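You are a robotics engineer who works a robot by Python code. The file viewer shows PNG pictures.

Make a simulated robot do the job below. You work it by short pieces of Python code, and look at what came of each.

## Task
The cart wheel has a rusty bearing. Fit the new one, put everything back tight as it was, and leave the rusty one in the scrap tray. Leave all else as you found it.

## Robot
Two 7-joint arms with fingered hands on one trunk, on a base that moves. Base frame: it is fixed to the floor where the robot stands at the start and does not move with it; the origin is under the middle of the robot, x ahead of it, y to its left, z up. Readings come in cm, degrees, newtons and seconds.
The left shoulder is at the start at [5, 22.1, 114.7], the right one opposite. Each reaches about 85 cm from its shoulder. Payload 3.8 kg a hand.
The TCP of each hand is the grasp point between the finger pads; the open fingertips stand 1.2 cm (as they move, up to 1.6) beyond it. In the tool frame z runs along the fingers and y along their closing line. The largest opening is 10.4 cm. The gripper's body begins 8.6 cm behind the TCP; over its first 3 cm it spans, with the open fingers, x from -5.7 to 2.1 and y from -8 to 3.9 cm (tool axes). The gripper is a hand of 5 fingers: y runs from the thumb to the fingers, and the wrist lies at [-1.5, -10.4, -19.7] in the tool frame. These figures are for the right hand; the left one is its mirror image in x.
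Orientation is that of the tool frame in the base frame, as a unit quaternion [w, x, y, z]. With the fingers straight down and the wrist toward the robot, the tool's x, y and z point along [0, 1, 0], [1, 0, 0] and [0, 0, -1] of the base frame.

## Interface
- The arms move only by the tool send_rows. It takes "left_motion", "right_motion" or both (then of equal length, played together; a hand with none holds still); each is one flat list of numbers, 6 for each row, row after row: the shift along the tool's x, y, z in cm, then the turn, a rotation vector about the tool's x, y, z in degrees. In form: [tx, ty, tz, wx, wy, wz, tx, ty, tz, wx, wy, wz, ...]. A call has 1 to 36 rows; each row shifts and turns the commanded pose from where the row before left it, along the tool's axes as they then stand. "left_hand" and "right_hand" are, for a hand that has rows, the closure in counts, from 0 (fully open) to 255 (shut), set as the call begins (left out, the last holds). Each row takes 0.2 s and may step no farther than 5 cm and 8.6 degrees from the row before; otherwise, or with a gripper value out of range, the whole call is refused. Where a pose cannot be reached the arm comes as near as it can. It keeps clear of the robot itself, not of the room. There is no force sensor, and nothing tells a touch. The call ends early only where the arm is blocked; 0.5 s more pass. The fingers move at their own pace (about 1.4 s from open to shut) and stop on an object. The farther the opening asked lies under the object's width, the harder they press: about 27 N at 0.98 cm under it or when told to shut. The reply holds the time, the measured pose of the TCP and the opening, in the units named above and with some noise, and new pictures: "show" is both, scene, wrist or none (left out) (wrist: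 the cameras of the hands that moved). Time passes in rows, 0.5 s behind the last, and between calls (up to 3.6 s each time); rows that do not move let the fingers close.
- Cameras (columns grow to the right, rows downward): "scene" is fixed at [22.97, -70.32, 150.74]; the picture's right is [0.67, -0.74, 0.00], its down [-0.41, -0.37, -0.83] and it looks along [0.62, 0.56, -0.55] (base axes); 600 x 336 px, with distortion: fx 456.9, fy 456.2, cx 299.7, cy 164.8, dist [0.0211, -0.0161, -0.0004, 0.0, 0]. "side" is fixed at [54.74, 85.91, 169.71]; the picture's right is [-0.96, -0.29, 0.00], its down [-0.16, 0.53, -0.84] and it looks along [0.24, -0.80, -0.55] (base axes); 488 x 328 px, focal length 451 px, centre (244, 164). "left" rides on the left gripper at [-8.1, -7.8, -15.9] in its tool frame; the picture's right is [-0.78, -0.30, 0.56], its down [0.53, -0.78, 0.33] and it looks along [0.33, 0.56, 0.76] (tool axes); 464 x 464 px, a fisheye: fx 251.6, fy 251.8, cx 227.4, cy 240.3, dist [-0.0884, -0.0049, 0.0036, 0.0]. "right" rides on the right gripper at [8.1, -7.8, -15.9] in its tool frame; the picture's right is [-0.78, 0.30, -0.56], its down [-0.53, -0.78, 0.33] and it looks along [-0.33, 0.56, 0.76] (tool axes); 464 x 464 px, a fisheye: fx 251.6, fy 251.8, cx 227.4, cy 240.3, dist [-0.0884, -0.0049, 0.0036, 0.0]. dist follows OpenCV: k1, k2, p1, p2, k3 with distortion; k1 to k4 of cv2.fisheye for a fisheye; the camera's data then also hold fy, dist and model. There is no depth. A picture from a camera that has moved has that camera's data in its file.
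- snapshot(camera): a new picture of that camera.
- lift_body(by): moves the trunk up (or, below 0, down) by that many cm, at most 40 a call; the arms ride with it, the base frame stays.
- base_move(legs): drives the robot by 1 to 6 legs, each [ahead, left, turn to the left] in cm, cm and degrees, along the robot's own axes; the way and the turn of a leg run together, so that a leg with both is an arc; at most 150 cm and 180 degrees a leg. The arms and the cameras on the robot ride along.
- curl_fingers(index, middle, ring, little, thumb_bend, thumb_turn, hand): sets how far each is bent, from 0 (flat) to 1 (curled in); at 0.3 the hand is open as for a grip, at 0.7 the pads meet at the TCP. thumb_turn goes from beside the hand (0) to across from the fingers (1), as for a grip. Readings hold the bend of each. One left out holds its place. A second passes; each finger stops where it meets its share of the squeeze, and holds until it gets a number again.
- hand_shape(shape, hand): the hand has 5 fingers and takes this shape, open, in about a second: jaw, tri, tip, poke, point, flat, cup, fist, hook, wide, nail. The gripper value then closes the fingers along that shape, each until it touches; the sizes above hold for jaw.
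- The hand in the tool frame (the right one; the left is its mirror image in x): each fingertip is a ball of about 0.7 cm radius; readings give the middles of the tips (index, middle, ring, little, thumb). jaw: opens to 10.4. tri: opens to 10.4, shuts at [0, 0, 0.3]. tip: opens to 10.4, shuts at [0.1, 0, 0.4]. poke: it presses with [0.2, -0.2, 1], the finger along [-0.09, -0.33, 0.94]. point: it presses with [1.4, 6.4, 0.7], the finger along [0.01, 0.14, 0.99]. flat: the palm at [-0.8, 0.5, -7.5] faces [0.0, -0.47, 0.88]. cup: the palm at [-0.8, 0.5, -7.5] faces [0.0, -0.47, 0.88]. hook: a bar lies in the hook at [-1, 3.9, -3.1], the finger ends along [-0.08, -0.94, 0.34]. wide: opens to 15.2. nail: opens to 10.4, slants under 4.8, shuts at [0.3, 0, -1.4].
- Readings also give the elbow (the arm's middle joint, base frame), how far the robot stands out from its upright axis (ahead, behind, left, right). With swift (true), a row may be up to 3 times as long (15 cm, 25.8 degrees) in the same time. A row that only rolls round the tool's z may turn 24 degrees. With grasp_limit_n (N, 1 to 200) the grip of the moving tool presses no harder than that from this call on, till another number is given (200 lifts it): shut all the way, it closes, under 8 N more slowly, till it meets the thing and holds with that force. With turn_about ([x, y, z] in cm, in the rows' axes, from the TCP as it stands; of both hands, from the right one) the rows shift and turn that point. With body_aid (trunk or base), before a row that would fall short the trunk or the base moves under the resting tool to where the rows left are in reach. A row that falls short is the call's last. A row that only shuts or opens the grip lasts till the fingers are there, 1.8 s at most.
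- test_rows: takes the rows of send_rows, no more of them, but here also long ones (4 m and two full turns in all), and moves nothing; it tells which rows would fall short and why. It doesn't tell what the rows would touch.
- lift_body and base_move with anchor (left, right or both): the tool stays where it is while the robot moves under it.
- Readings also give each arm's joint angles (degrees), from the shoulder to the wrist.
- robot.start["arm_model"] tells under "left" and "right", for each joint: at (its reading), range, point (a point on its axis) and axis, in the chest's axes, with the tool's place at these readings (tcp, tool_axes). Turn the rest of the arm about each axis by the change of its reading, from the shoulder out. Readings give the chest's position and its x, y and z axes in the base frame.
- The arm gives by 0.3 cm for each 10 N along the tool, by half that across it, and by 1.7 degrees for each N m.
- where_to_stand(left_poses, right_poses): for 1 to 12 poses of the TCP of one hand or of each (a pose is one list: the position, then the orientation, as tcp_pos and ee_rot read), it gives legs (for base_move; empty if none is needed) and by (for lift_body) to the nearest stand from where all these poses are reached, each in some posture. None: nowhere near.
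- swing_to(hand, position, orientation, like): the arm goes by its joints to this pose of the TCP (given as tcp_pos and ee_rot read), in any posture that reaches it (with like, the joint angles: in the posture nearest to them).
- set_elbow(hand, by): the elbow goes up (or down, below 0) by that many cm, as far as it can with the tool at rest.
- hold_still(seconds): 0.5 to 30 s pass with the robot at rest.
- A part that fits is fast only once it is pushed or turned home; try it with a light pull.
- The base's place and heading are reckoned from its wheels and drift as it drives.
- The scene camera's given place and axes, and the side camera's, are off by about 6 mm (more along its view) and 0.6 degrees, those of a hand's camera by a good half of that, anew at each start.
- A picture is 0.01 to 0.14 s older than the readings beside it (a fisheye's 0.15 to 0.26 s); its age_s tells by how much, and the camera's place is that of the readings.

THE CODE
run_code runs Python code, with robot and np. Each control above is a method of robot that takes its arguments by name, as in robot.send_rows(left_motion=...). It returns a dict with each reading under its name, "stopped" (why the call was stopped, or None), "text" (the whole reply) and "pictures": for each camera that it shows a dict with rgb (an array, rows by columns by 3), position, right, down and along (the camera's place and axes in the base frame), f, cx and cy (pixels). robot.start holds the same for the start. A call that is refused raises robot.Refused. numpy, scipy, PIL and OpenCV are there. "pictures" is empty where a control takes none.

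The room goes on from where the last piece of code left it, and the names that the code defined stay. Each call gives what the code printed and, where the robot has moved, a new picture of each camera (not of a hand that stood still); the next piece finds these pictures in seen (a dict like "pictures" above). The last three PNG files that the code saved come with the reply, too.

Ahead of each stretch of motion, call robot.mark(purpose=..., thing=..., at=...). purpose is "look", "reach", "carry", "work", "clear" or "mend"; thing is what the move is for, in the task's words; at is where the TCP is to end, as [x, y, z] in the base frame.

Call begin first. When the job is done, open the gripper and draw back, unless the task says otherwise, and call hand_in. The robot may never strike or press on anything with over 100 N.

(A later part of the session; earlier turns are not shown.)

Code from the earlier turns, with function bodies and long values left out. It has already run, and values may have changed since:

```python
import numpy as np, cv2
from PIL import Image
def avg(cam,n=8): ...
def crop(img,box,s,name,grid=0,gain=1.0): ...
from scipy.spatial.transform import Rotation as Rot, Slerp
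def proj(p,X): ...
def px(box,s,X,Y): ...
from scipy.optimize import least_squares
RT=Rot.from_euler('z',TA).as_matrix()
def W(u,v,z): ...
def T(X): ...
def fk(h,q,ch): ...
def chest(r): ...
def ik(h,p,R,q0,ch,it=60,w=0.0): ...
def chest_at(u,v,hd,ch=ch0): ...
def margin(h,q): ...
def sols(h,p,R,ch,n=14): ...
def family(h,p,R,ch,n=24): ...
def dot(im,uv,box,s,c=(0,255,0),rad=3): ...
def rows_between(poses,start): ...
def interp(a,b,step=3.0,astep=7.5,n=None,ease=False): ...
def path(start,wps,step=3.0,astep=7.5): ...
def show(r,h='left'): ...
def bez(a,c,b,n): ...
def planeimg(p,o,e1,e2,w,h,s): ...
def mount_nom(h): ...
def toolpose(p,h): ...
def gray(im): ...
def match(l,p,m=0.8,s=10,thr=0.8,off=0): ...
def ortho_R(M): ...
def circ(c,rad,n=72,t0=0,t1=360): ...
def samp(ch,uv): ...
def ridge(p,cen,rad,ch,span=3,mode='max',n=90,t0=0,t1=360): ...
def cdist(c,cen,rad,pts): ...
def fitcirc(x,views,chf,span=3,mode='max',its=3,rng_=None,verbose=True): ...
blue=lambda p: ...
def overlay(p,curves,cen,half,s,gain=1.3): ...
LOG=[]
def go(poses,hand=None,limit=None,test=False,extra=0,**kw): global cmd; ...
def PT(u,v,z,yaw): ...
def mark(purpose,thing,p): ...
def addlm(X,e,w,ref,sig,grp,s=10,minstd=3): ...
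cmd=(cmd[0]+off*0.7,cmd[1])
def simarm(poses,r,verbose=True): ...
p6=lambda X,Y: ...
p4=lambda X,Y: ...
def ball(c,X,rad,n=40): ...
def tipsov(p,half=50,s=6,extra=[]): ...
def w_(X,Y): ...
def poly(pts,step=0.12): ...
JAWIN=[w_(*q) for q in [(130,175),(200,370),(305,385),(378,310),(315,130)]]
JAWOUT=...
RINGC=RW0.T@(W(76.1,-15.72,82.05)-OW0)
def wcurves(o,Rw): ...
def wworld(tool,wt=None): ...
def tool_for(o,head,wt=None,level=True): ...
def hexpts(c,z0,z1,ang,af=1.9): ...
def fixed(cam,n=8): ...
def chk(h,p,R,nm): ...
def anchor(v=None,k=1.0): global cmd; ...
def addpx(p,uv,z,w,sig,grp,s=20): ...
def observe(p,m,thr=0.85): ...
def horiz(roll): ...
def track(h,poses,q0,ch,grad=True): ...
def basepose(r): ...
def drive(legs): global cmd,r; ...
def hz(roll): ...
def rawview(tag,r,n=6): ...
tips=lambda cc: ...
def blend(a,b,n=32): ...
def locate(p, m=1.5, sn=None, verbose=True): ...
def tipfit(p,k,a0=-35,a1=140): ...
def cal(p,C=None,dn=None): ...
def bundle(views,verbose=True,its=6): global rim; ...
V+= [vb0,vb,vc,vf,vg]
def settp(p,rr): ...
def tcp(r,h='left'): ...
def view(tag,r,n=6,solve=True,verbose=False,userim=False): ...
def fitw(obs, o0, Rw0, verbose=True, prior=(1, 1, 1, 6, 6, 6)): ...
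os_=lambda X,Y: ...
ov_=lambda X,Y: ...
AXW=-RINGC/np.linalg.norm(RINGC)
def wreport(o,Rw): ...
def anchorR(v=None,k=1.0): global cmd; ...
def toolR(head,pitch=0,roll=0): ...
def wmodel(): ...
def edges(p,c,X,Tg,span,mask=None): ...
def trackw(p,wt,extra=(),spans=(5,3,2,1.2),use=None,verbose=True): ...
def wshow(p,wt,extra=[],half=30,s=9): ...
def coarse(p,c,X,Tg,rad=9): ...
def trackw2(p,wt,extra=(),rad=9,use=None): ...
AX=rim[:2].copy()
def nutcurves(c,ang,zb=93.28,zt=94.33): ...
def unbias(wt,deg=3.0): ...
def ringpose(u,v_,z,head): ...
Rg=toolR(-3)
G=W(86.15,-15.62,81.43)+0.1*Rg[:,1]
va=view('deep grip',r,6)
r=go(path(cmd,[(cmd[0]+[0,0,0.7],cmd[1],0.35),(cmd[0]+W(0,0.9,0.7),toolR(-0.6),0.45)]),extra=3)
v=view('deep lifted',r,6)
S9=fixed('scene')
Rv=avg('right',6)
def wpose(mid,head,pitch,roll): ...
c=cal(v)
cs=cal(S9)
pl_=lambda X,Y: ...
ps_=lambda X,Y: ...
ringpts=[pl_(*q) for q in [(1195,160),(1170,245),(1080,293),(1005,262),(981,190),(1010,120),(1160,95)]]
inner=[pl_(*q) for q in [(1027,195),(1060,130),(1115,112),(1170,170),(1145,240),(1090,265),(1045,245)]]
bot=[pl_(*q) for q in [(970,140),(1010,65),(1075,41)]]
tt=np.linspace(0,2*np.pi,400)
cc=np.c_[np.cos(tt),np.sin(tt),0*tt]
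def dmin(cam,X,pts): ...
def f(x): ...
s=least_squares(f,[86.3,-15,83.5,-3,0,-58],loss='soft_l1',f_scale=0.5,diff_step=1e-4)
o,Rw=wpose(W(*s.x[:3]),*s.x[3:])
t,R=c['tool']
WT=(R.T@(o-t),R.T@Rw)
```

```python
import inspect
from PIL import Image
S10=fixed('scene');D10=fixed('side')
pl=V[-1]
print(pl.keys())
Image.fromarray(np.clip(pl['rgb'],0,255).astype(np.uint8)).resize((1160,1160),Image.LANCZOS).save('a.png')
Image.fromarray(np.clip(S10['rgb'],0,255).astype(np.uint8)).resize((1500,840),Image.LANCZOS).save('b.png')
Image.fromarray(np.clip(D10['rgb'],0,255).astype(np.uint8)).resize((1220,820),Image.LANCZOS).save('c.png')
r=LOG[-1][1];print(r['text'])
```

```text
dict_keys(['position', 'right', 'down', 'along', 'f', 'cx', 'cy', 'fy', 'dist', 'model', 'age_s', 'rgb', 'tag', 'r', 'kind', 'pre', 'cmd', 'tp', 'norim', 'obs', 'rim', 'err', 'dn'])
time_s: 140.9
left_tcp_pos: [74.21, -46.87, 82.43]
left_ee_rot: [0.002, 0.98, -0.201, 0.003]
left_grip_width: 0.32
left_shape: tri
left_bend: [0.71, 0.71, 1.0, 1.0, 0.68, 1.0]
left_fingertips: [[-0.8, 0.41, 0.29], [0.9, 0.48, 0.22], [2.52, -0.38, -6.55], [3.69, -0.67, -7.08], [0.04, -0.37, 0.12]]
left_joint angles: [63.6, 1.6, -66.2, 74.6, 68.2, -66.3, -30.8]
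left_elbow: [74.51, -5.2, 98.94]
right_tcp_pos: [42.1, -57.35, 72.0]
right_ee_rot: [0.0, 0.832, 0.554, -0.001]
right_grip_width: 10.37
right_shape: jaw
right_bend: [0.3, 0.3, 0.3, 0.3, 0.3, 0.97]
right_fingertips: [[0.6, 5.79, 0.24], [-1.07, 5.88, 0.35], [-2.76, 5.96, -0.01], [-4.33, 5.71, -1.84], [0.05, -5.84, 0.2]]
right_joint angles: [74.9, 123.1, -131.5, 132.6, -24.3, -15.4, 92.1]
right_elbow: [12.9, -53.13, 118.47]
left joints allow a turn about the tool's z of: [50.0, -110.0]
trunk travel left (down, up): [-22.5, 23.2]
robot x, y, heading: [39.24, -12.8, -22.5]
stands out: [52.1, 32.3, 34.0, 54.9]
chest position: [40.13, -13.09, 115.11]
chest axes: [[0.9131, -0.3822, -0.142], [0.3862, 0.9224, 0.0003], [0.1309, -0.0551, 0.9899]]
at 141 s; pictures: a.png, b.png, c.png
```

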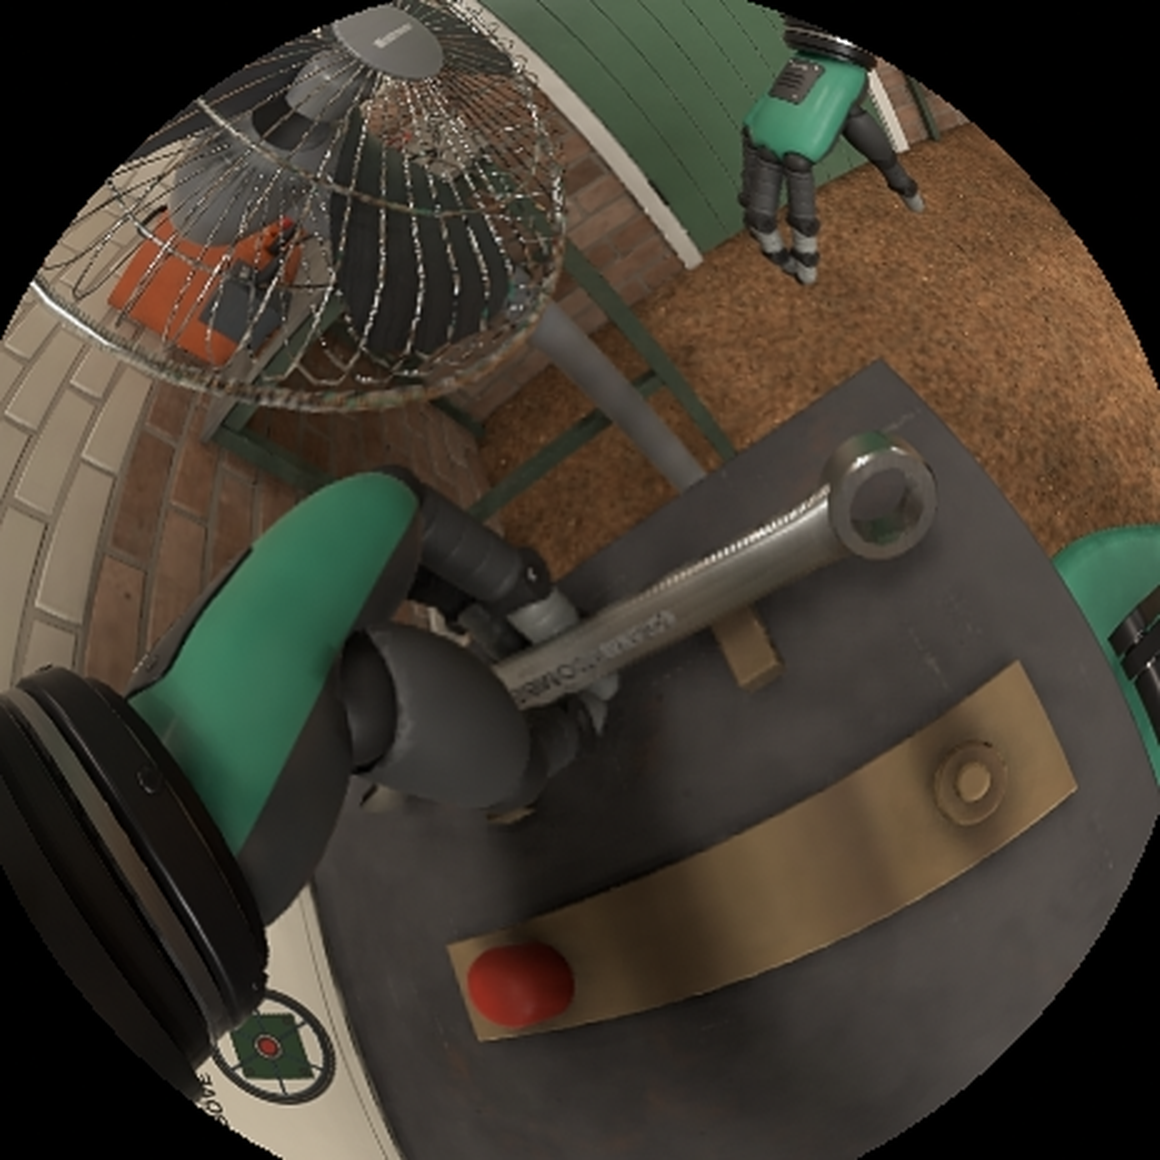

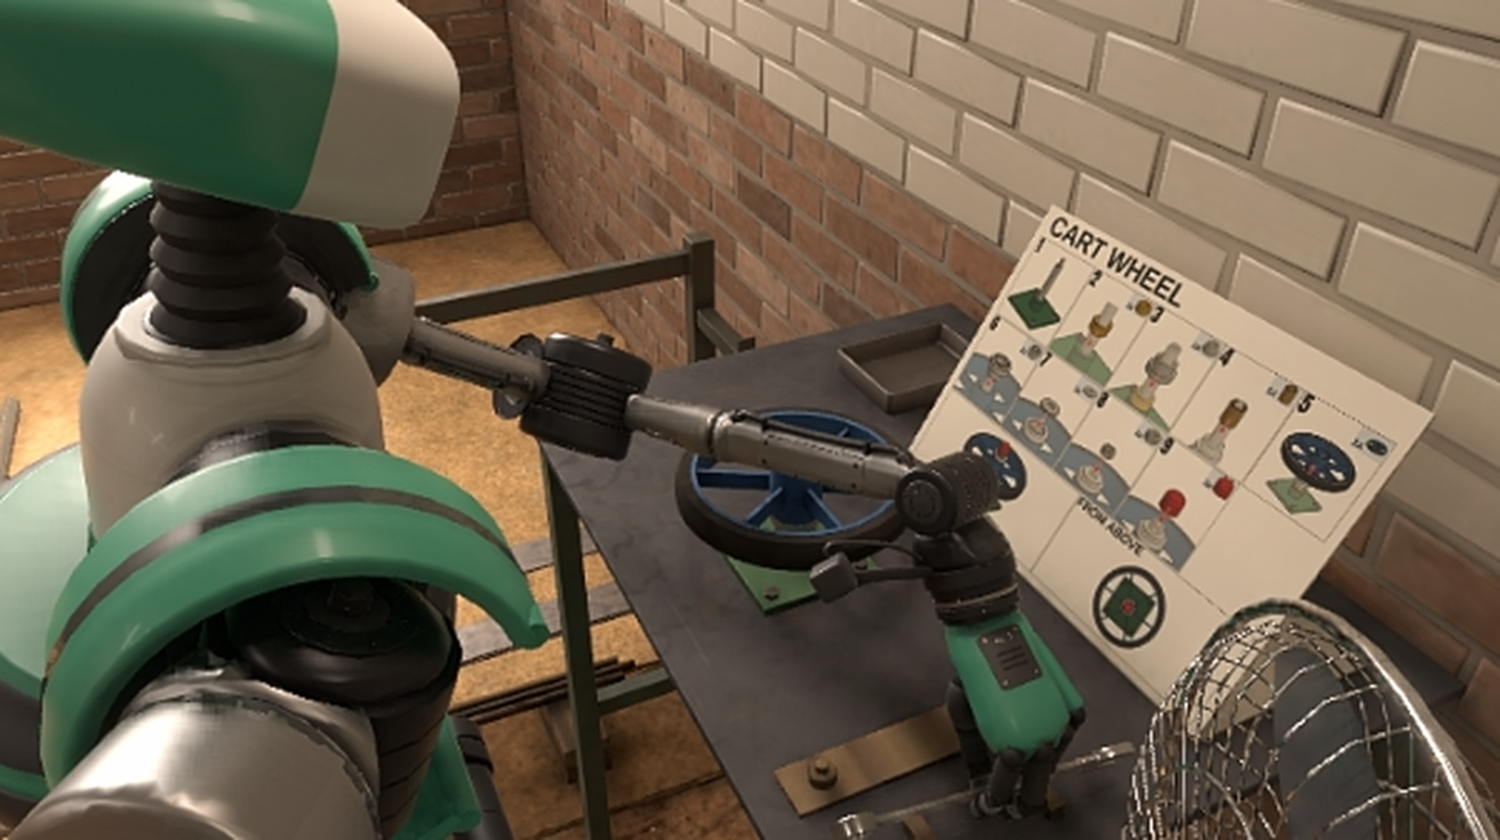

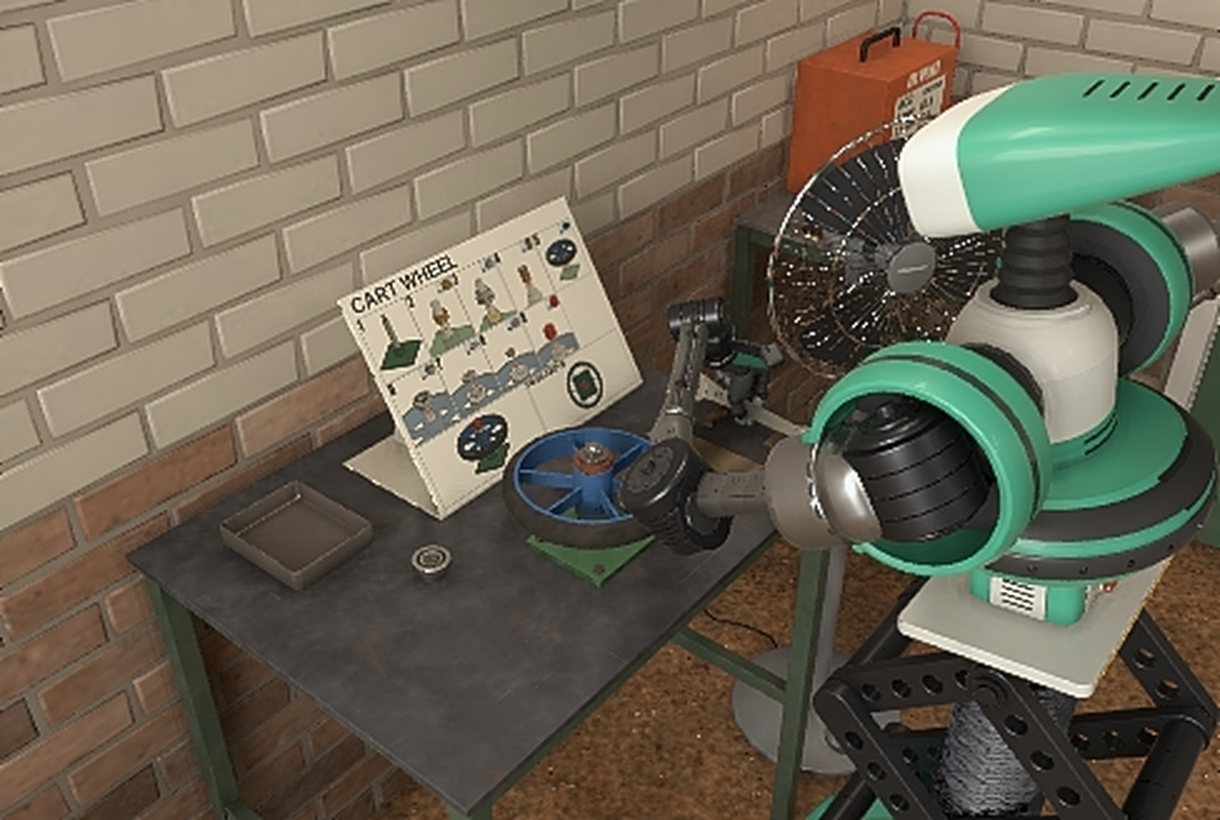

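```python
seen_=set()
for c_,r_ in LOG:
    if 'left_bend' in r_:
        k=(r_['left_shape'],tuple(r_['left_bend']))
        if k in seen_:continue
        seen_.add(k);tp=r_['left_fingertips'];print(r_['time_s'],r_['left_shape'],r_['left_grip_width'],r_['left_bend'],tp[0],tp[1],tp[2],tp[4])
am=robot.start['arm_model']
for h in ['left','right']:
    print(h,am[h])
```

```text
5, 0.3]
43.6 tri 4.43 [0.52, 0.53, 0.95, 0.96, 0.53, 1.0] [-0.88, 2.99, 0.46] [0.85, 3.03, 0.41] [2.53, -0.65, -5.64] [0.03, -3.15, 0.3]
45.8 nail 4.07 [0.66, 0.93, 0.95, 0.96, 0.43, 1.0] [-0.1, 2.53, -1.49] [0.91, -0.4, -4.67] [2.53, -0.65, -5.64] [-0.09, -2.75, -1.49]
47.7 nail 2.85 [0.71, 0.93, 0.95, 0.96, 0.5, 1.0] [-0.21, 2.16, -1.41] [0.91, -0.4, -4.67] [2.51, -0.65, -5.57] [-0.17, -2.16, -1.48]
49.7 nail 1.49 [0.73, 0.96, 0.98, 0.99, 0.5, 1.0] [-0.29, 1.42, -1.44] [0.93, -0.32, -5.2] [2.48, -0.74, -5.99] [-0.1, -1.6, -1.57]
50.8 nail 1.36 [0.73, 1.0, 1.0, 1.0, 0.5, 1.0] [-0.31, 1.37, -1.25] [0.93, -0.33, -5.86] [2.45, -0.49, -6.55] [-0.36, -1.6, -1.59]
53.6 nail 3.37 [0.68, 0.93, 0.95, 0.97, 0.49, 1.0] [-0.23, 2.29, -1.38] [0.99, -0.35, -4.73] [2.5, -0.75, -5.56] [-0.17, -2.55, -1.52]
54.8 nail 3.38 [0.68, 0.93, 0.95, 0.96, 0.49, 1.0] [-0.23, 2.5, -1.45] [0.99, -0.35, -4.73] [2.5, -0.75, -5.56] [-0.17, -2.55, -1.52]
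61.3 tri 4.87 [0.51, 0.51, 0.95, 0.96, 0.51, 1.0] [-0.9, 3.25, 0.39] [0.87, 3.22, 0.43] [2.45, -0.66, -5.44] [0.03, -3.24, 0.26]
64.3 tri 1.98 [0.65, 0.65, 0.95, 0.96, 0.59, 1.0] [-0.89, 1.29, 0.4] [0.94, 1.42, 0.38] [2.45, -0.66, -5.44] [0.0, -2.28, 0.31]
69.6 tri 1.16 [0.63, 0.72, 1.0, 1.0, 0.61, 1.0] [-0.92, 1.47, 0.48] [1.06, 0.26, -0.12] [2.46, -0.52, -6.57] [-0.28, -1.87, 0.34]
70.4 tri 1.13 [0.63, 0.72, 1.0, 1.0, 0.62, 1.0] [-0.92, 1.47, 0.48] [1.06, 0.26, -0.12] [2.46, -0.52, -6.57] [-0.06, -1.93, 0.33]
71.9 tri 5.78 [0.49, 0.44, 0.97, 0.97, 0.49, 1.0] [-0.83, 3.49, 0.44] [0.86, 4.09, 0.21] [2.51, -0.7, -5.8] [-0.03, -3.52, 0.3]
77.2 tri 5.5 [0.49, 0.49, 0.95, 0.96, 0.5, 1.0] [-0.83, 3.49, 0.44] [0.8, 3.35, 0.21] [2.41, -0.7, -5.6] [-0.03, -3.52, 0.3]
83.3 tri 3.47 [0.58, 0.58, 0.95, 0.96, 0.56, 1.0] [-0.79, 2.17, 0.39] [0.85, 2.34, 0.36] [2.41, -0.7, -5.6] [0.03, -2.54, 0.27]
84.3 tri 3.32 [0.57, 0.57, 0.95, 0.96, 0.56, 1.0] [-0.74, 2.36, 0.48] [0.89, 2.4, 0.42] [2.55, -0.68, -5.47] [0.03, -2.54, 0.27]
86.0 tri 1.44 [0.68, 0.67, 0.98, 0.99, 0.64, 1.0] [-0.95, 1.09, 0.35] [0.93, 1.05, 0.31] [2.45, -0.68, -5.92] [-0.04, -1.02, 0.01]
86.9 tri 0.49 [0.67, 0.69, 0.98, 0.99, 0.68, 1.0] [-0.86, 1.11, 0.41] [0.81, 0.77, 0.36] [2.4, -0.69, -5.89] [0.03, -1.0, 0.32]
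87.8 tri 0.0 [0.71, 0.71, 0.98, 0.99, 0.7, 1.0] [-0.82, 0.38, 0.32] [0.88, 0.26, 0.33] [2.49, -0.68, -5.85] [-0.03, -0.29, 0.17]
90.0 nail 3.9 [0.68, 0.93, 0.95, 0.97, 0.44, 1.0] [-0.21, 2.54, -1.48] [0.88, -0.44, -4.8] [2.5, -0.64, -5.64] [-0.2, -2.61, -1.53]
93.1 nail 1.4 [0.73, 0.95, 0.97, 0.98, 0.5, 1.0] [-0.28, 1.45, -1.28] [1.0, -0.39, -5.07] [2.57, -0.62, -6.0] [-0.31, -1.68, -1.47]
100.6 nail 3.13 [0.7, 0.93, 0.96, 0.98, 0.5, 1.0] [-0.22, 2.31, -1.39] [0.87, -0.44, -4.79] [2.48, -0.71, -5.67] [-0.25, -2.45, -1.39]
101.9 nail 3.13 [0.7, 0.93, 0.95, 0.96, 0.5, 1.0] [-0.22, 2.31, -1.39] [0.94, -0.37, -4.71] [2.49, -0.68, -5.53] [-0.25, -2.45, -1.39]
104.3 tri 3.96 [0.57, 0.58, 0.95, 0.97, 0.53, 1.0] [-0.93, 2.4, 0.42] [0.91, 2.22, 0.4] [2.48, -0.72, -5.6] [-0.04, -2.88, 0.36]
105.7 tri 3.58 [0.56, 0.56, 0.95, 0.96, 0.56, 1.0] [-0.93, 2.4, 0.42] [0.89, 2.45, 0.41] [2.51, -0.71, -5.51] [-0.07, -2.49, 0.26]
107.0 tri 1.76 [0.65, 0.64, 0.95, 0.96, 0.62, 1.0] [-0.89, 1.39, 0.43] [0.85, 1.54, 0.42] [2.51, -0.71, -5.51] [-0.03, -1.71, 0.25]
108.3 tri 1.69 [0.66, 0.64, 1.0, 1.0, 0.63, 1.0] [-0.88, 1.35, 0.3] [0.84, 1.56, 0.39] [2.54, -0.56, -6.56] [0.02, -1.55, 0.22]
118.9 tri 0.0 [0.71, 0.71, 1.0, 1.0, 0.71, 1.0] [-0.94, 0.22, 0.36] [0.94, 0.21, 0.27] [2.55, -0.54, -6.55] [0.01, -0.32, 0.22]
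122.2 tri 3.49 [0.56, 0.56, 0.95, 0.96, 0.57, 1.0] [-0.96, 2.47, 0.42] [0.99, 2.51, 0.35] [2.54, -0.73, -5.61] [-0.01, -2.55, 0.34]
123.7 tri 4.39 [0.52, 0.52, 0.95, 0.96, 0.53, 1.0] [-0.94, 2.99, 0.36] [0.95, 2.97, 0.41] [2.54, -0.73, -5.61] [0.03, -3.12, 0.33]
126.0 tri 2.3 [0.61, 0.62, 0.95, 0.97, 0.6, 1.0] [-0.95, 1.8, 0.45] [0.93, 1.82, 0.39] [2.54, -0.73, -5.61] [-0.03, -1.99, 0.34]
127.6 tri 2.06 [0.62, 0.62, 1.0, 1.0, 0.62, 1.0] [-0.95, 1.8, 0.45] [0.93, 1.82, 0.39] [2.54, -0.46, -6.54] [-0.03, -1.99, 0.34]
130.3 tri 1.98 [0.62, 0.63, 1.0, 1.0, 0.62, 1.0] [-0.95, 1.72, 0.39] [0.86, 1.67, 0.33] [2.55, -0.35, -6.44] [-0.11, -1.92, 0.3]
133.3 tri 4.38 [0.53, 0.53, 0.95, 0.97, 0.54, 1.0] [-0.88, 2.91, 0.37] [0.93, 2.89, 0.38] [2.61, -0.74, -5.54] [0.07, -3.11, 0.33]
134.1 tri 4.38 [0.53, 0.53, 0.95, 0.96, 0.54, 1.0] [-0.88, 2.91, 0.37] [0.93, 2.89, 0.38] [2.61, -0.74, -5.54] [0.07, -3.11, 0.33]
139.4 tri 0.42 [0.71, 0.71, 1.0, 1.0, 0.68, 1.0] [-0.8, 0.41, 0.29] [0.9, 0.48, 0.22] [2.48, -0.57, -6.49] [-0.07, -0.48, 0.15]
left {'at': [67.79, 5.59, -28.43, 95.98, 16.57, -112.98, 31.57], 'range': [[-66.0, 170.0], [-23.0, 147.0], [-147.0, 147.0], [2.0, 144.0], [-164.0, 164.0], [-115.0, 115.0], [-172.0, 172.0]], 'point': [[3.97, 15.22, 0.02], [3.97, 22.12, 0.02], [12.04, 22.97, -3.27], [31.99, 23.56, -8.6], [37.72, 18.65, -0.73], [43.9, 7.91, 17.81], [47.8, 7.91, 13.93]], 'axis': [[0.0, -1.0, 0.0001], [0.3777, 0.0001, 0.9259], [-0.9215, -0.0973, 0.376], [-0.1006, -0.8753, -0.4731], [-0.2771, 0.4813, -0.8316], [-0.3689, -0.8524, -0.3705], [-0.7086, 0.0, 0.7056]], 'slides': [False, False, False, False, False, False, False], 'tcp': [57.03, 6.41, -0.24], 'tool_axes': [[-0.0006, 1.0, -0.0006], [0.99, 0.0006, 0.1412], [0.1412, -0.0005, -0.99]], 'A': [array([ 0.00000000e+00, -9.99999995e-01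,  9.99999995e-05]), array([3.77709800e-01, 1.00002595e-04, 9.25924023e-01]), array([-0.92149745, -0.09729973,  0.37599896]), array([-0.10059527, -0.87525884, -0.47307775]), array([-0.27710102,  0.48130177, -0.83160305]), array([-0.36891047, -0.8524242 , -0.37051052]), array([-0.7086052 ,  0.        ,  0.70560518])], 'P': array([[ 3.970e+00,  1.522e+01,  2.000e-02],
       [ 3.970e+00,  2.212e+01,  2.000e-02],
       [ 1.204e+01,  2.297e+01, -3.270e+00],
       [ 3.199e+01,  2.356e+01, -8.600e+00],
       [ 3.772e+01,  1.865e+01, -7.300e-01],
       [ 4.390e+01,  7.910e+00,  1.781e+01],
       [ 4.780e+01,  7.910e+00,  1.393e+01]]), 'lo': array([ -66.,  -23., -147.,    2., -164., -115., -172.]), 'hi': array([170., 147., 147., 144., 164., 115., 172.]), 'R0': array([[-5.61689660e-04,  9.89981289e-01,  1.41197490e-01],
       [ 9.99999668e-01,  6.39347449e-04, -5.04630345e-04],
       [-5.89848855e-04,  1.41197160e-01, -9.89981320e-01]])}
right {'at': [27.97, 98.04, 1.85, 115.79, 90.34, -72.81, 27.07], 'range': [[-66.0, 170.0], [-23.0, 147.0], [-147.0, 147.0], [2.0, 144.0], [-164.0, 164.0], [-115.0, 115.0], [-172.0, 172.0]], 'point': [[3.97, -15.2, 0.02], [3.97, -22.1, 0.02], [3.39, -30.77, 1.11], [4.62, -51.0, 5.1], [14.06, -49.07, 10.21], [32.12, -39.36, 18.99], [36.01, -39.36, 15.11]], 'axis': [[0.0, -1.0, 0.0001], [-0.8831, 0.0, -0.4692], [-0.0656, -0.9902, 0.1236], [-0.493, 0.1398, 0.8587], [0.8097, 0.435, 0.394], [0.3214, -0.8903, 0.3225], [0.7084, 0.0, -0.7058]], 'slides': [False, False, False, False, False, False, False], 'tcp': [45.24, -37.86, 0.94], 'tool_axes': [[-0.0002, 1.0, -0.0001], [0.99, 0.0002, 0.141], [0.141, -0.0001, -0.99]], 'A': [array([ 0.00000000e+00, -9.99999995e-01,  9.99999995e-05]), array([-0.88309371,  0.        , -0.46919666]), array([-0.0655975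 , -0.9901622 ,  0.12359528]), array([-0.49301017,  0.13980288,  0.85871772]), array([0.8096696 , 0.43498367, 0.39398521]), array([ 0.32140992, -0.89032747,  0.32250995]), array([ 0.7084056 ,  0.        , -0.70580558])], 'P': array([[ 3.970e+00, -1.520e+01,  2.000e-02],
       [ 3.970e+00, -2.210e+01,  2.000e-02],
       [ 3.390e+00, -3.077e+01,  1.110e+00],
       [ 4.620e+00, -5.100e+01,  5.100e+00],
       [ 1.406e+01, -4.907e+01,  1.021e+01],
       [ 3.212e+01, -3.936e+01,  1.899e+01],
       [ 3.601e+01, -3.936e+01,  1.511e+01]]), 'lo': array([ -66.,  -23., -147.,    2., -164., -115., -172.]), 'hi': array([170., 147., 147., 144., 164., 115., 172.]), 'R0': array([[-1.91951781e-04,  9.90009386e-01,  1.41001346e-01],
       [ 9.99999975e-01,  2.06051981e-04, -8.54007400e-05],
       [-1.13601141e-04,  1.41001326e-01, -9.90009401e-01]])}
at 141 s; pictures: none, as the robot has not moved
```

```python
r=LOG[-1][1];ch=chest(r)
def handlevel(axis_head,roll,L=9.8,z=93.9,mid=(0,1.9,-1.2)):
    # tool pose with the shank mid L cm from the axle, wrench axis heading axis_head
    R=toolR(axis_head,0,roll);a=np.radians(axis_head)
    m=W(AX[0]-L*np.cos(a),AX[1]-L*np.sin(a),z);return m-R@np.array(mid),R
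print(RT.T@toolR(-74,0,78))
for slot in [60,0,-60,-120,-180]:
    for dz in [0]:
        ch2=(ch[0]+[0,0,dz],ch[1])
        out=[]
        for d in [0,30,60]:
            p,R=handlevel(slot-13.8+d,78);ss=sols('left',p,R,ch2,16)
            if ss:
                q=ss[0];ps=fk('left',q,ch2)[3];print(slot,d,'tcp',T(p).round(0),'margin %.0f'%margin('left',q),q.round(0),'elbow',T(ps[3]).round(0),'wrist',T(ps[5]).round(0),len(ss))
            else:print(slot,d,'none')
print('shoulder',T(fk('left',r['left_joint angles'],ch)[3][1]),T(fk('right',r['right_joint angles'],ch)[3][1]))
```

```text
[[ 0.27563736 -0.19985754  0.94025582]
 [-0.9612617  -0.05730823  0.26961402]
 [ 0.         -0.9781476  -0.20791169]]
60 0 tcp [80. 11. 96.] margin 0 [ 122.   -1. -134.   73.  -43.  101. -172.] elbow [ 74.  23. 124.] wrist [ 93.   1. 110.] 5
60 30 tcp [84.  8. 96.] margin 1 [ 117.   -5. -146.   52.  -21.  104. -162.] elbow [ 74.  21. 122.] wrist [101.   5. 110.] 4
60 60 tcp [89.  7. 96.] margin 2 [  94.   11.  -90.   41.  119. -113.   52.] elbow [ 75.  28. 112.] wrist [105.  14. 110.] 8
0 0 tcp [79. 21. 96.] margin 1 [ 109.   26. -108.  119.   83. -114.  -14.] elbow [ 73.  36. 119.] wrist [ 76.   4. 110.] 4
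0 30 tcp [78. 16. 96.] margin 1 [ 109.   15. -109.   96.  102. -114.    5.] elbow [ 75.  30. 119.] wrist [ 84.   0. 110.] 3
0 60 tcp [80. 11. 96.] margin 0 [ 105.    9. -108.   73.  115. -115.   19.] elbow [ 75.  27. 117.] wrist [ 93.   1. 110.] 3
-60 0 tcp [86. 27. 96.] margin 0 [  87.   70.  -90.  144. -142.   88.   93.] elbow [ 59.  52. 112.] wrist [ 70.  21. 110.] 7
-60 30 tcp [82. 25. 96.] margin 6 [  6. -17. -25. 136. 122. 108.  33.] elbow [48. 16. 87.] wrist [ 71.  12. 110.] 8
-60 60 tcp [79. 21. 96.] margin 1 [ 109.   26. -108.  119.   83. -114.  -14.] elbow [ 73.  36. 119.] wrist [ 76.   4. 110.] 4
-120 0 tcp [96. 23. 96.] margin 27 [ 96.  77. -96. 117. -91.  42.  -4.] elbow [ 56.  53. 114.] wrist [ 82.  34. 110.] 10
-120 30 tcp [92. 26. 96.] margin 8 [  82.   82.  -83.  136.   51.  -56. -129.] elbow [ 53.  54. 113.] wrist [ 75.  29. 110.] 10
-120 60 tcp [86. 27. 96.] margin 0 [  6.  -8.  -9. 144. 157. 102.   9.] elbow [48. 21. 86.] wrist [ 70.  21. 110.] 10
-180 0 tcp [97. 13. 96.] margin 38 [ 94.  44. -91.  72. -51.  77. -82.] elbow [ 69.  43. 113.] wrist [ 99.  30. 110.] 12
-180 30 tcp [97. 18. 96.] margin 49 [ 84.  62. -79.  95. -67.  59. -50.] elbow [ 62.  50. 111.] wrist [ 91.  35. 110.] 14
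-180 60 tcp [96. 23. 96.] margin 27 [ 59.  74. -55. 117. -97.  51.  -5.] elbow [ 55.  53. 109.] wrist [ 82.  34. 110.] 10
shoulder [ 46.10161971  25.36841447 114.57268502] [ 45.93339737 -18.85065088 114.55957302]
at 141 s; pictures: none, as the robot has not moved
```

```python
robot.mark(purpose='look',thing='thumb path for the wrench grip',at=[42.1,-57.4,72.0])
RP=[]
for kw in [dict(index=0.55,middle=0.55,ring=0.95,little=0.95,thumb_bend=0.78),dict(thumb_bend=0.9)]:
    rr=robot.curl_fingers(hand='right',**kw);print(rr['time_s'],rr['right_shape'],rr['right_grip_width'],rr['right_bend'],rr['right_fingertips'])
    p=avg('right',3);p['rr']=rr;RP.append(p)
pl=avg('left',4)
print(rr['left_fingertips'],rr['left_bend'])
Image.fromarray(np.hstack([p['rgb'] for p in RP])).resize((1856,928),Image.LANCZOS).save('a.png')
Image.fromarray(pl['rgb'][0:140,270:410]).resize((980,980),Image.LANCZOS).save('b.png')
```

```text
142.2 fingers 1.1 [0.5, 0.55, 0.7, 0.68, 0.79, 0.99] [[0.57, 3.15, 0.41], [-1.13, 2.76, 0.4], [-2.78, 0.92, -0.3], [-4.24, 1.13, -1.15], [0.84, 0.66, -0.24]]
143.5 fingers 0.54 [0.53, 0.55, 0.87, 0.82, 0.87, 0.99] [[0.61, 2.81, 0.42], [-1.13, 2.76, 0.4], [-2.3, -2.19, -3.45], [-3.37, -1.59, -2.84], [1.13, 2.33, -1.43]]
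[[-0.82, 0.31, 0.33], [0.92, 0.45, 0.24], [2.52, -0.38, -6.55], [3.69, -0.67, -7.08], [0.04, -0.37, 0.12]] [0.71, 0.71, 1.0, 1.0, 0.72, 1.0]
at 143 s; pictures: scene, right, side, a.png, b.png
```

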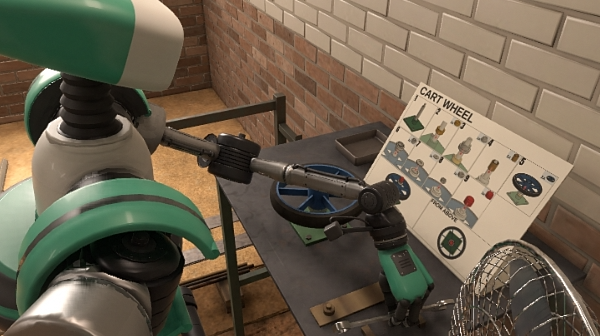

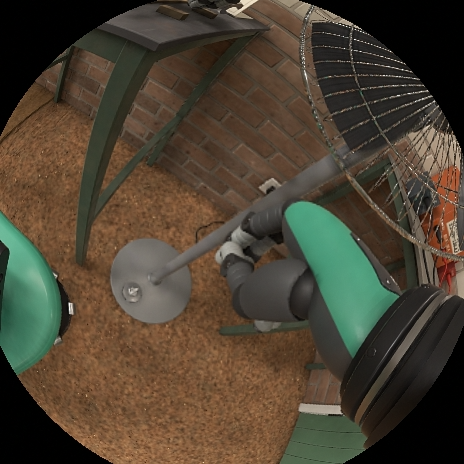

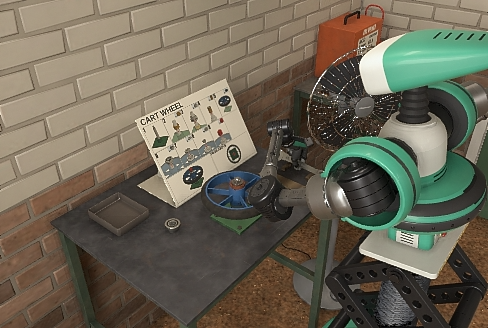

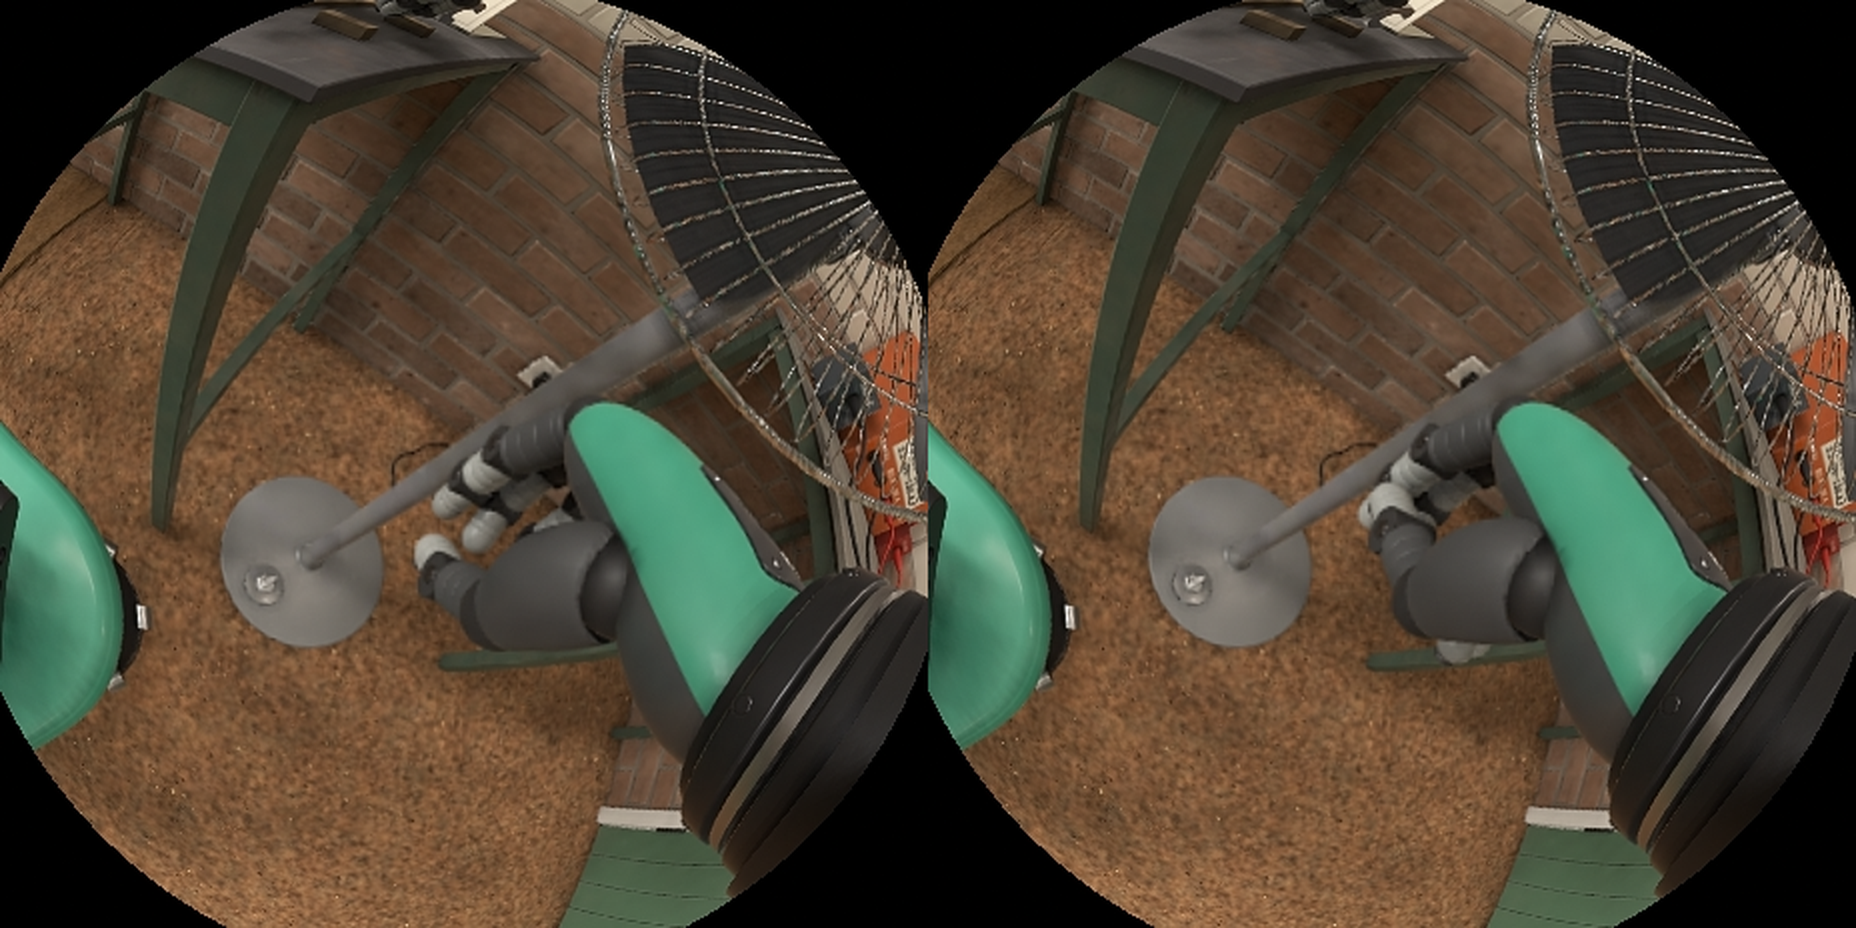

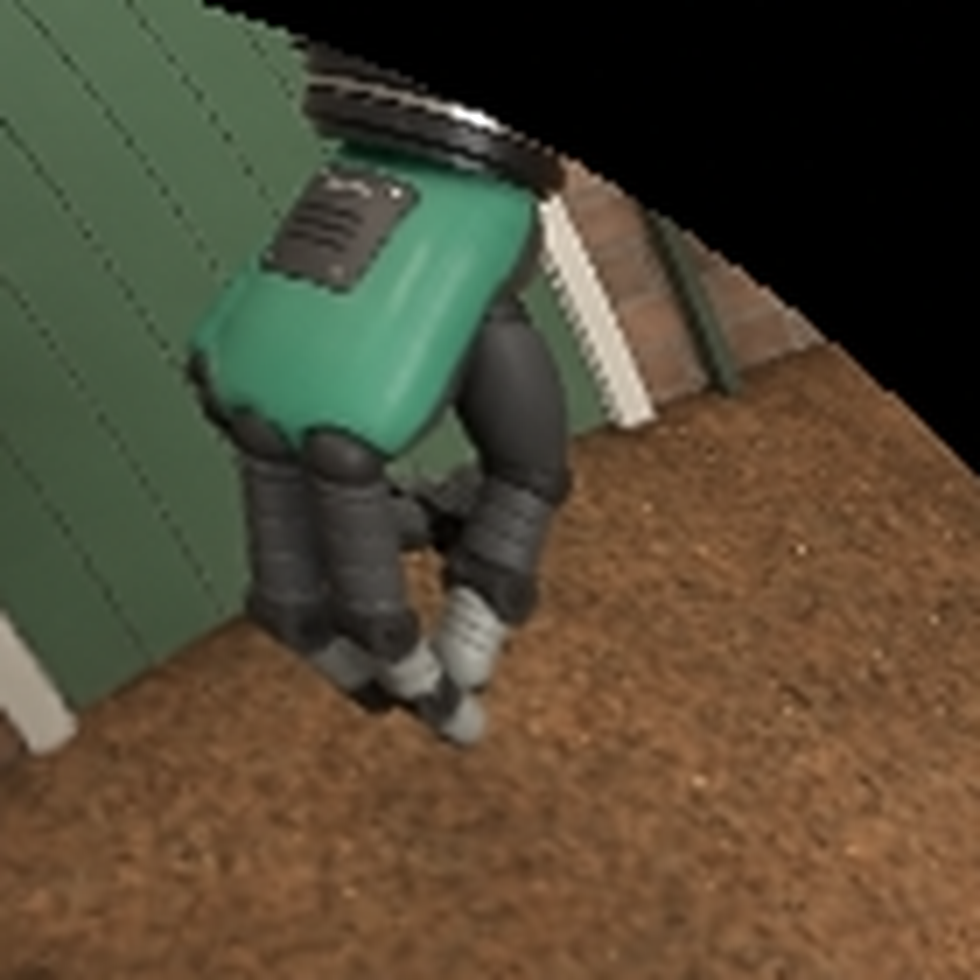

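```python
def pr(rr,h='right'):print(rr['time_s'],rr[h+'_shape'],rr[h+'_grip_width'],rr[h+'_bend'],rr[h+'_fingertips'])
rr=robot.hand_shape(shape='tri',hand='right');pr(rr)
rr=robot.send_rows(right_motion=[0]*6,right_hand=255,grasp_limit_n=12);pr(rr)
p=avg('right',3);p['rr']=rr;RP.append(p)
rr=robot.curl_fingers(hand='right',index=0.56,middle=0.56);pr(rr)
p=avg('right',3);p['rr']=rr;RP.append(p)
rr=robot.curl_fingers(hand='right',thumb_bend=0.81);pr(rr)
p=avg('right',3);p['rr']=rr;RP.append(p)
Image.fromarray(np.hstack([p['rgb'][170:350,180:330] for p in RP[-3:]])).resize((1800,720),Image.LANCZOS).save('a.png')
```

```text
144.4 tri 9.83 [0.31, 0.31, 0.95, 0.96, 0.33, 0.98] [[0.81, 5.85, 0.32], [-0.9, 5.82, 0.41], [-2.34, -0.95, -5.35], [-3.61, -1.12, -6.09], [0.0, -5.63, 0.29]]
148.5 tri 0.0 [0.7, 0.71, 0.95, 0.96, 0.7, 1.0] [[0.8, 0.15, 0.47], [-0.78, 0.27, 0.38], [-2.48, -0.67, -5.67], [-3.57, -0.83, -6.2], [0.07, -0.67, 0.4]]
150.0 fingers 0.0 [0.59, 0.63, 0.99, 1.0, 0.74, 1.0] [[0.61, 1.33, 0.71], [-1.16, 1.69, 0.35], [-2.59, -0.72, -6.11], [-3.57, -0.78, -6.74], [0.05, 0.6, -0.13]]
151.3 fingers 0.58 [0.51, 0.56, 0.99, 1.0, 0.8, 1.0] [[0.62, 2.84, 0.73], [-1.06, 2.46, 0.29], [-2.59, -0.72, -6.11], [-3.57, -0.78, -6.74], [0.36, 1.22, -0.64]]
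at 151 s; pictures: scene, side, a.png
```

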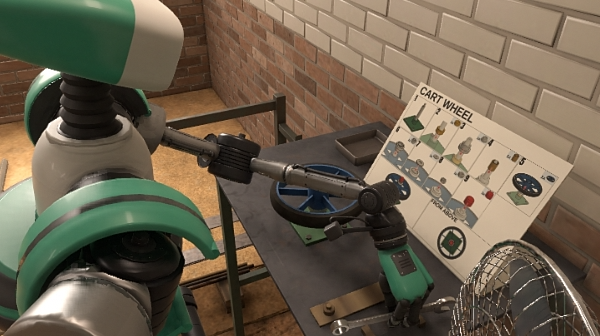

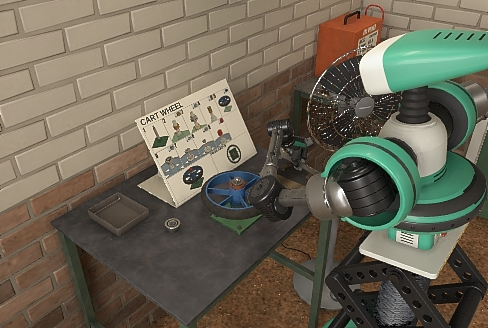

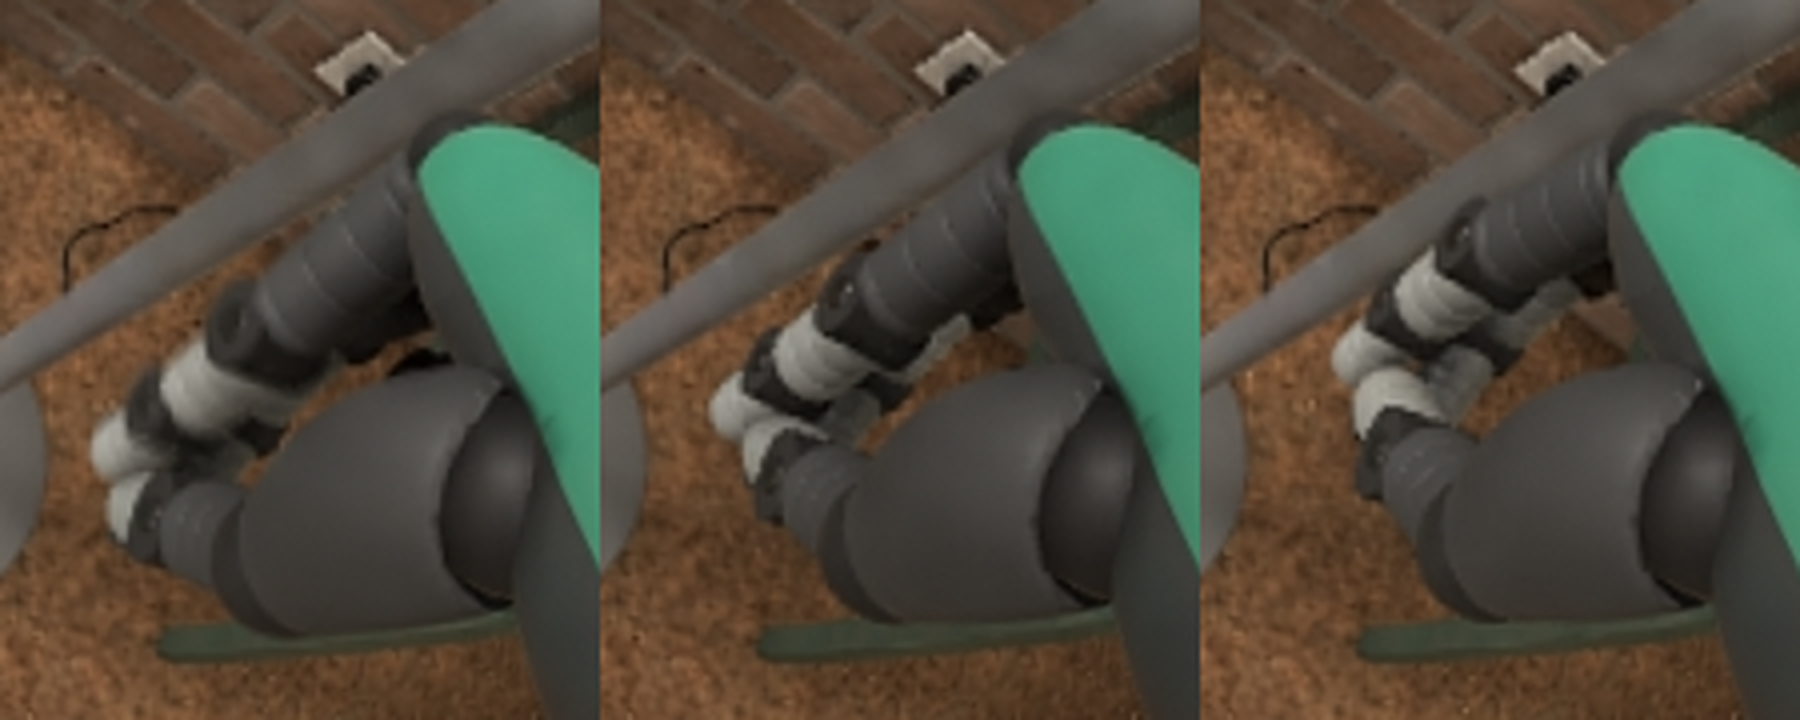

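```python
print(np.round(JAWIN,2).tolist());print(np.round(JAWOUT,2).tolist());print(RINGC,AXW)
r=robot.send_rows.__self__.start if False else r
v=view('cradle2',rr,6)
print(rr['left_fingertips'])
im=wshow(v,WT);Image.fromarray(im).save('a.png')
```

```text
[[1.54, 0.95, 0.0], [-0.54, 0.94, 0.0], [-1.03, 0.0, 0.0], [-0.56, -0.94, 0.0], [1.34, -0.94, 0.0]]
[[1.6, 1.04, 0.0], [1.45, 1.46, 0.0], [0.68, 1.97, 0.0], [-0.23, 2.11, 0.0], [-1.1, 1.89, 0.0], [-1.91, 1.27, 0.0], [-2.3, 0.51, 0.0], [-2.36, -0.32, 0.0], [-1.94, -1.21, 0.0], [-1.3, -1.81, 0.0], [-0.45, -2.11, 0.0], [0.44, -2.0, 0.0], [1.17, -1.57, 0.0], [1.4, -1.07, 0.0]]
[-19.54263444   4.78810392   0.        ] [ 0.97127259 -0.23796966 -0.        ]
view 42 cradle2 n 7 tool [ 86.51 -14.51  82.47] tool-cmd [0.37 0.31 0.34] [-0.05  0.31  0.19] dn [ 0.01 -0.03  0.05  0.02 -0.05  0.07]
[[-0.98, 0.38, 0.39], [0.96, 0.41, 0.28], [2.52, -0.38, -6.55], [3.69, -0.67, -7.08], [-0.16, -0.21, 0.04]]
at 151 s; pictures: a.png
```

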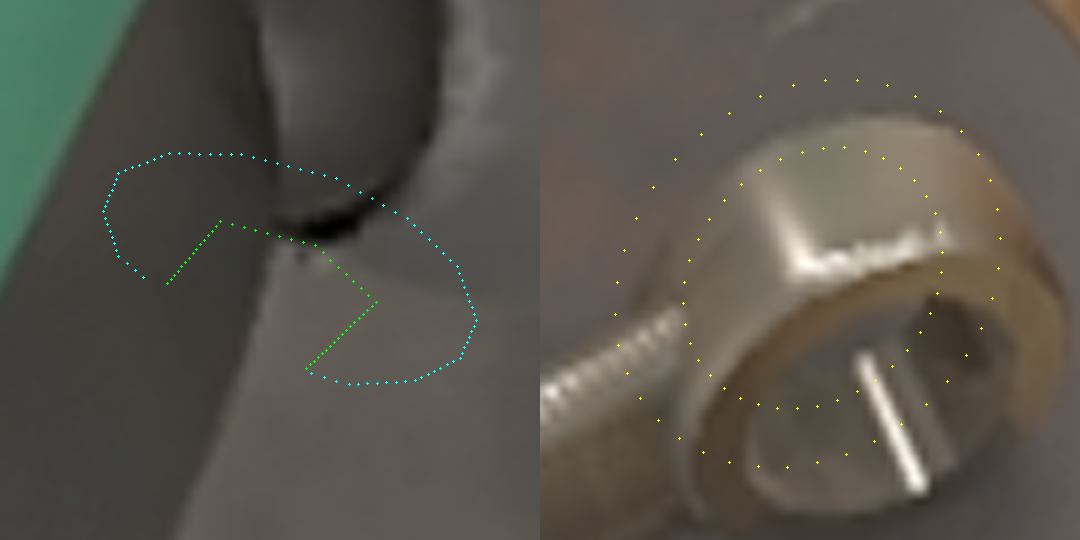

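```python
S11=fixed('scene');D11=fixed('side')
a=np.hstack([np.array(Image.fromarray(p['rgb'][140:340,170:420]).resize((900,720),Image.LANCZOS)) for p in (V[-2],V[-1])]);Image.fromarray(a).save('a.png')
a=np.hstack([np.array(Image.fromarray(p['rgb'][266:336,320:470]).resize((900,420),Image.LANCZOS)) for p in (S10,S11)]);
b=np.hstack([np.array(Image.fromarray(p['rgb'][130:200,255:355]).resize((900,630),Image.LANCZOS)) for p in (D10,D11)]);Image.fromarray(np.vstack([a,b])).save('b.png')
```

```text
at 151 s; pictures: a.png, b.png
```

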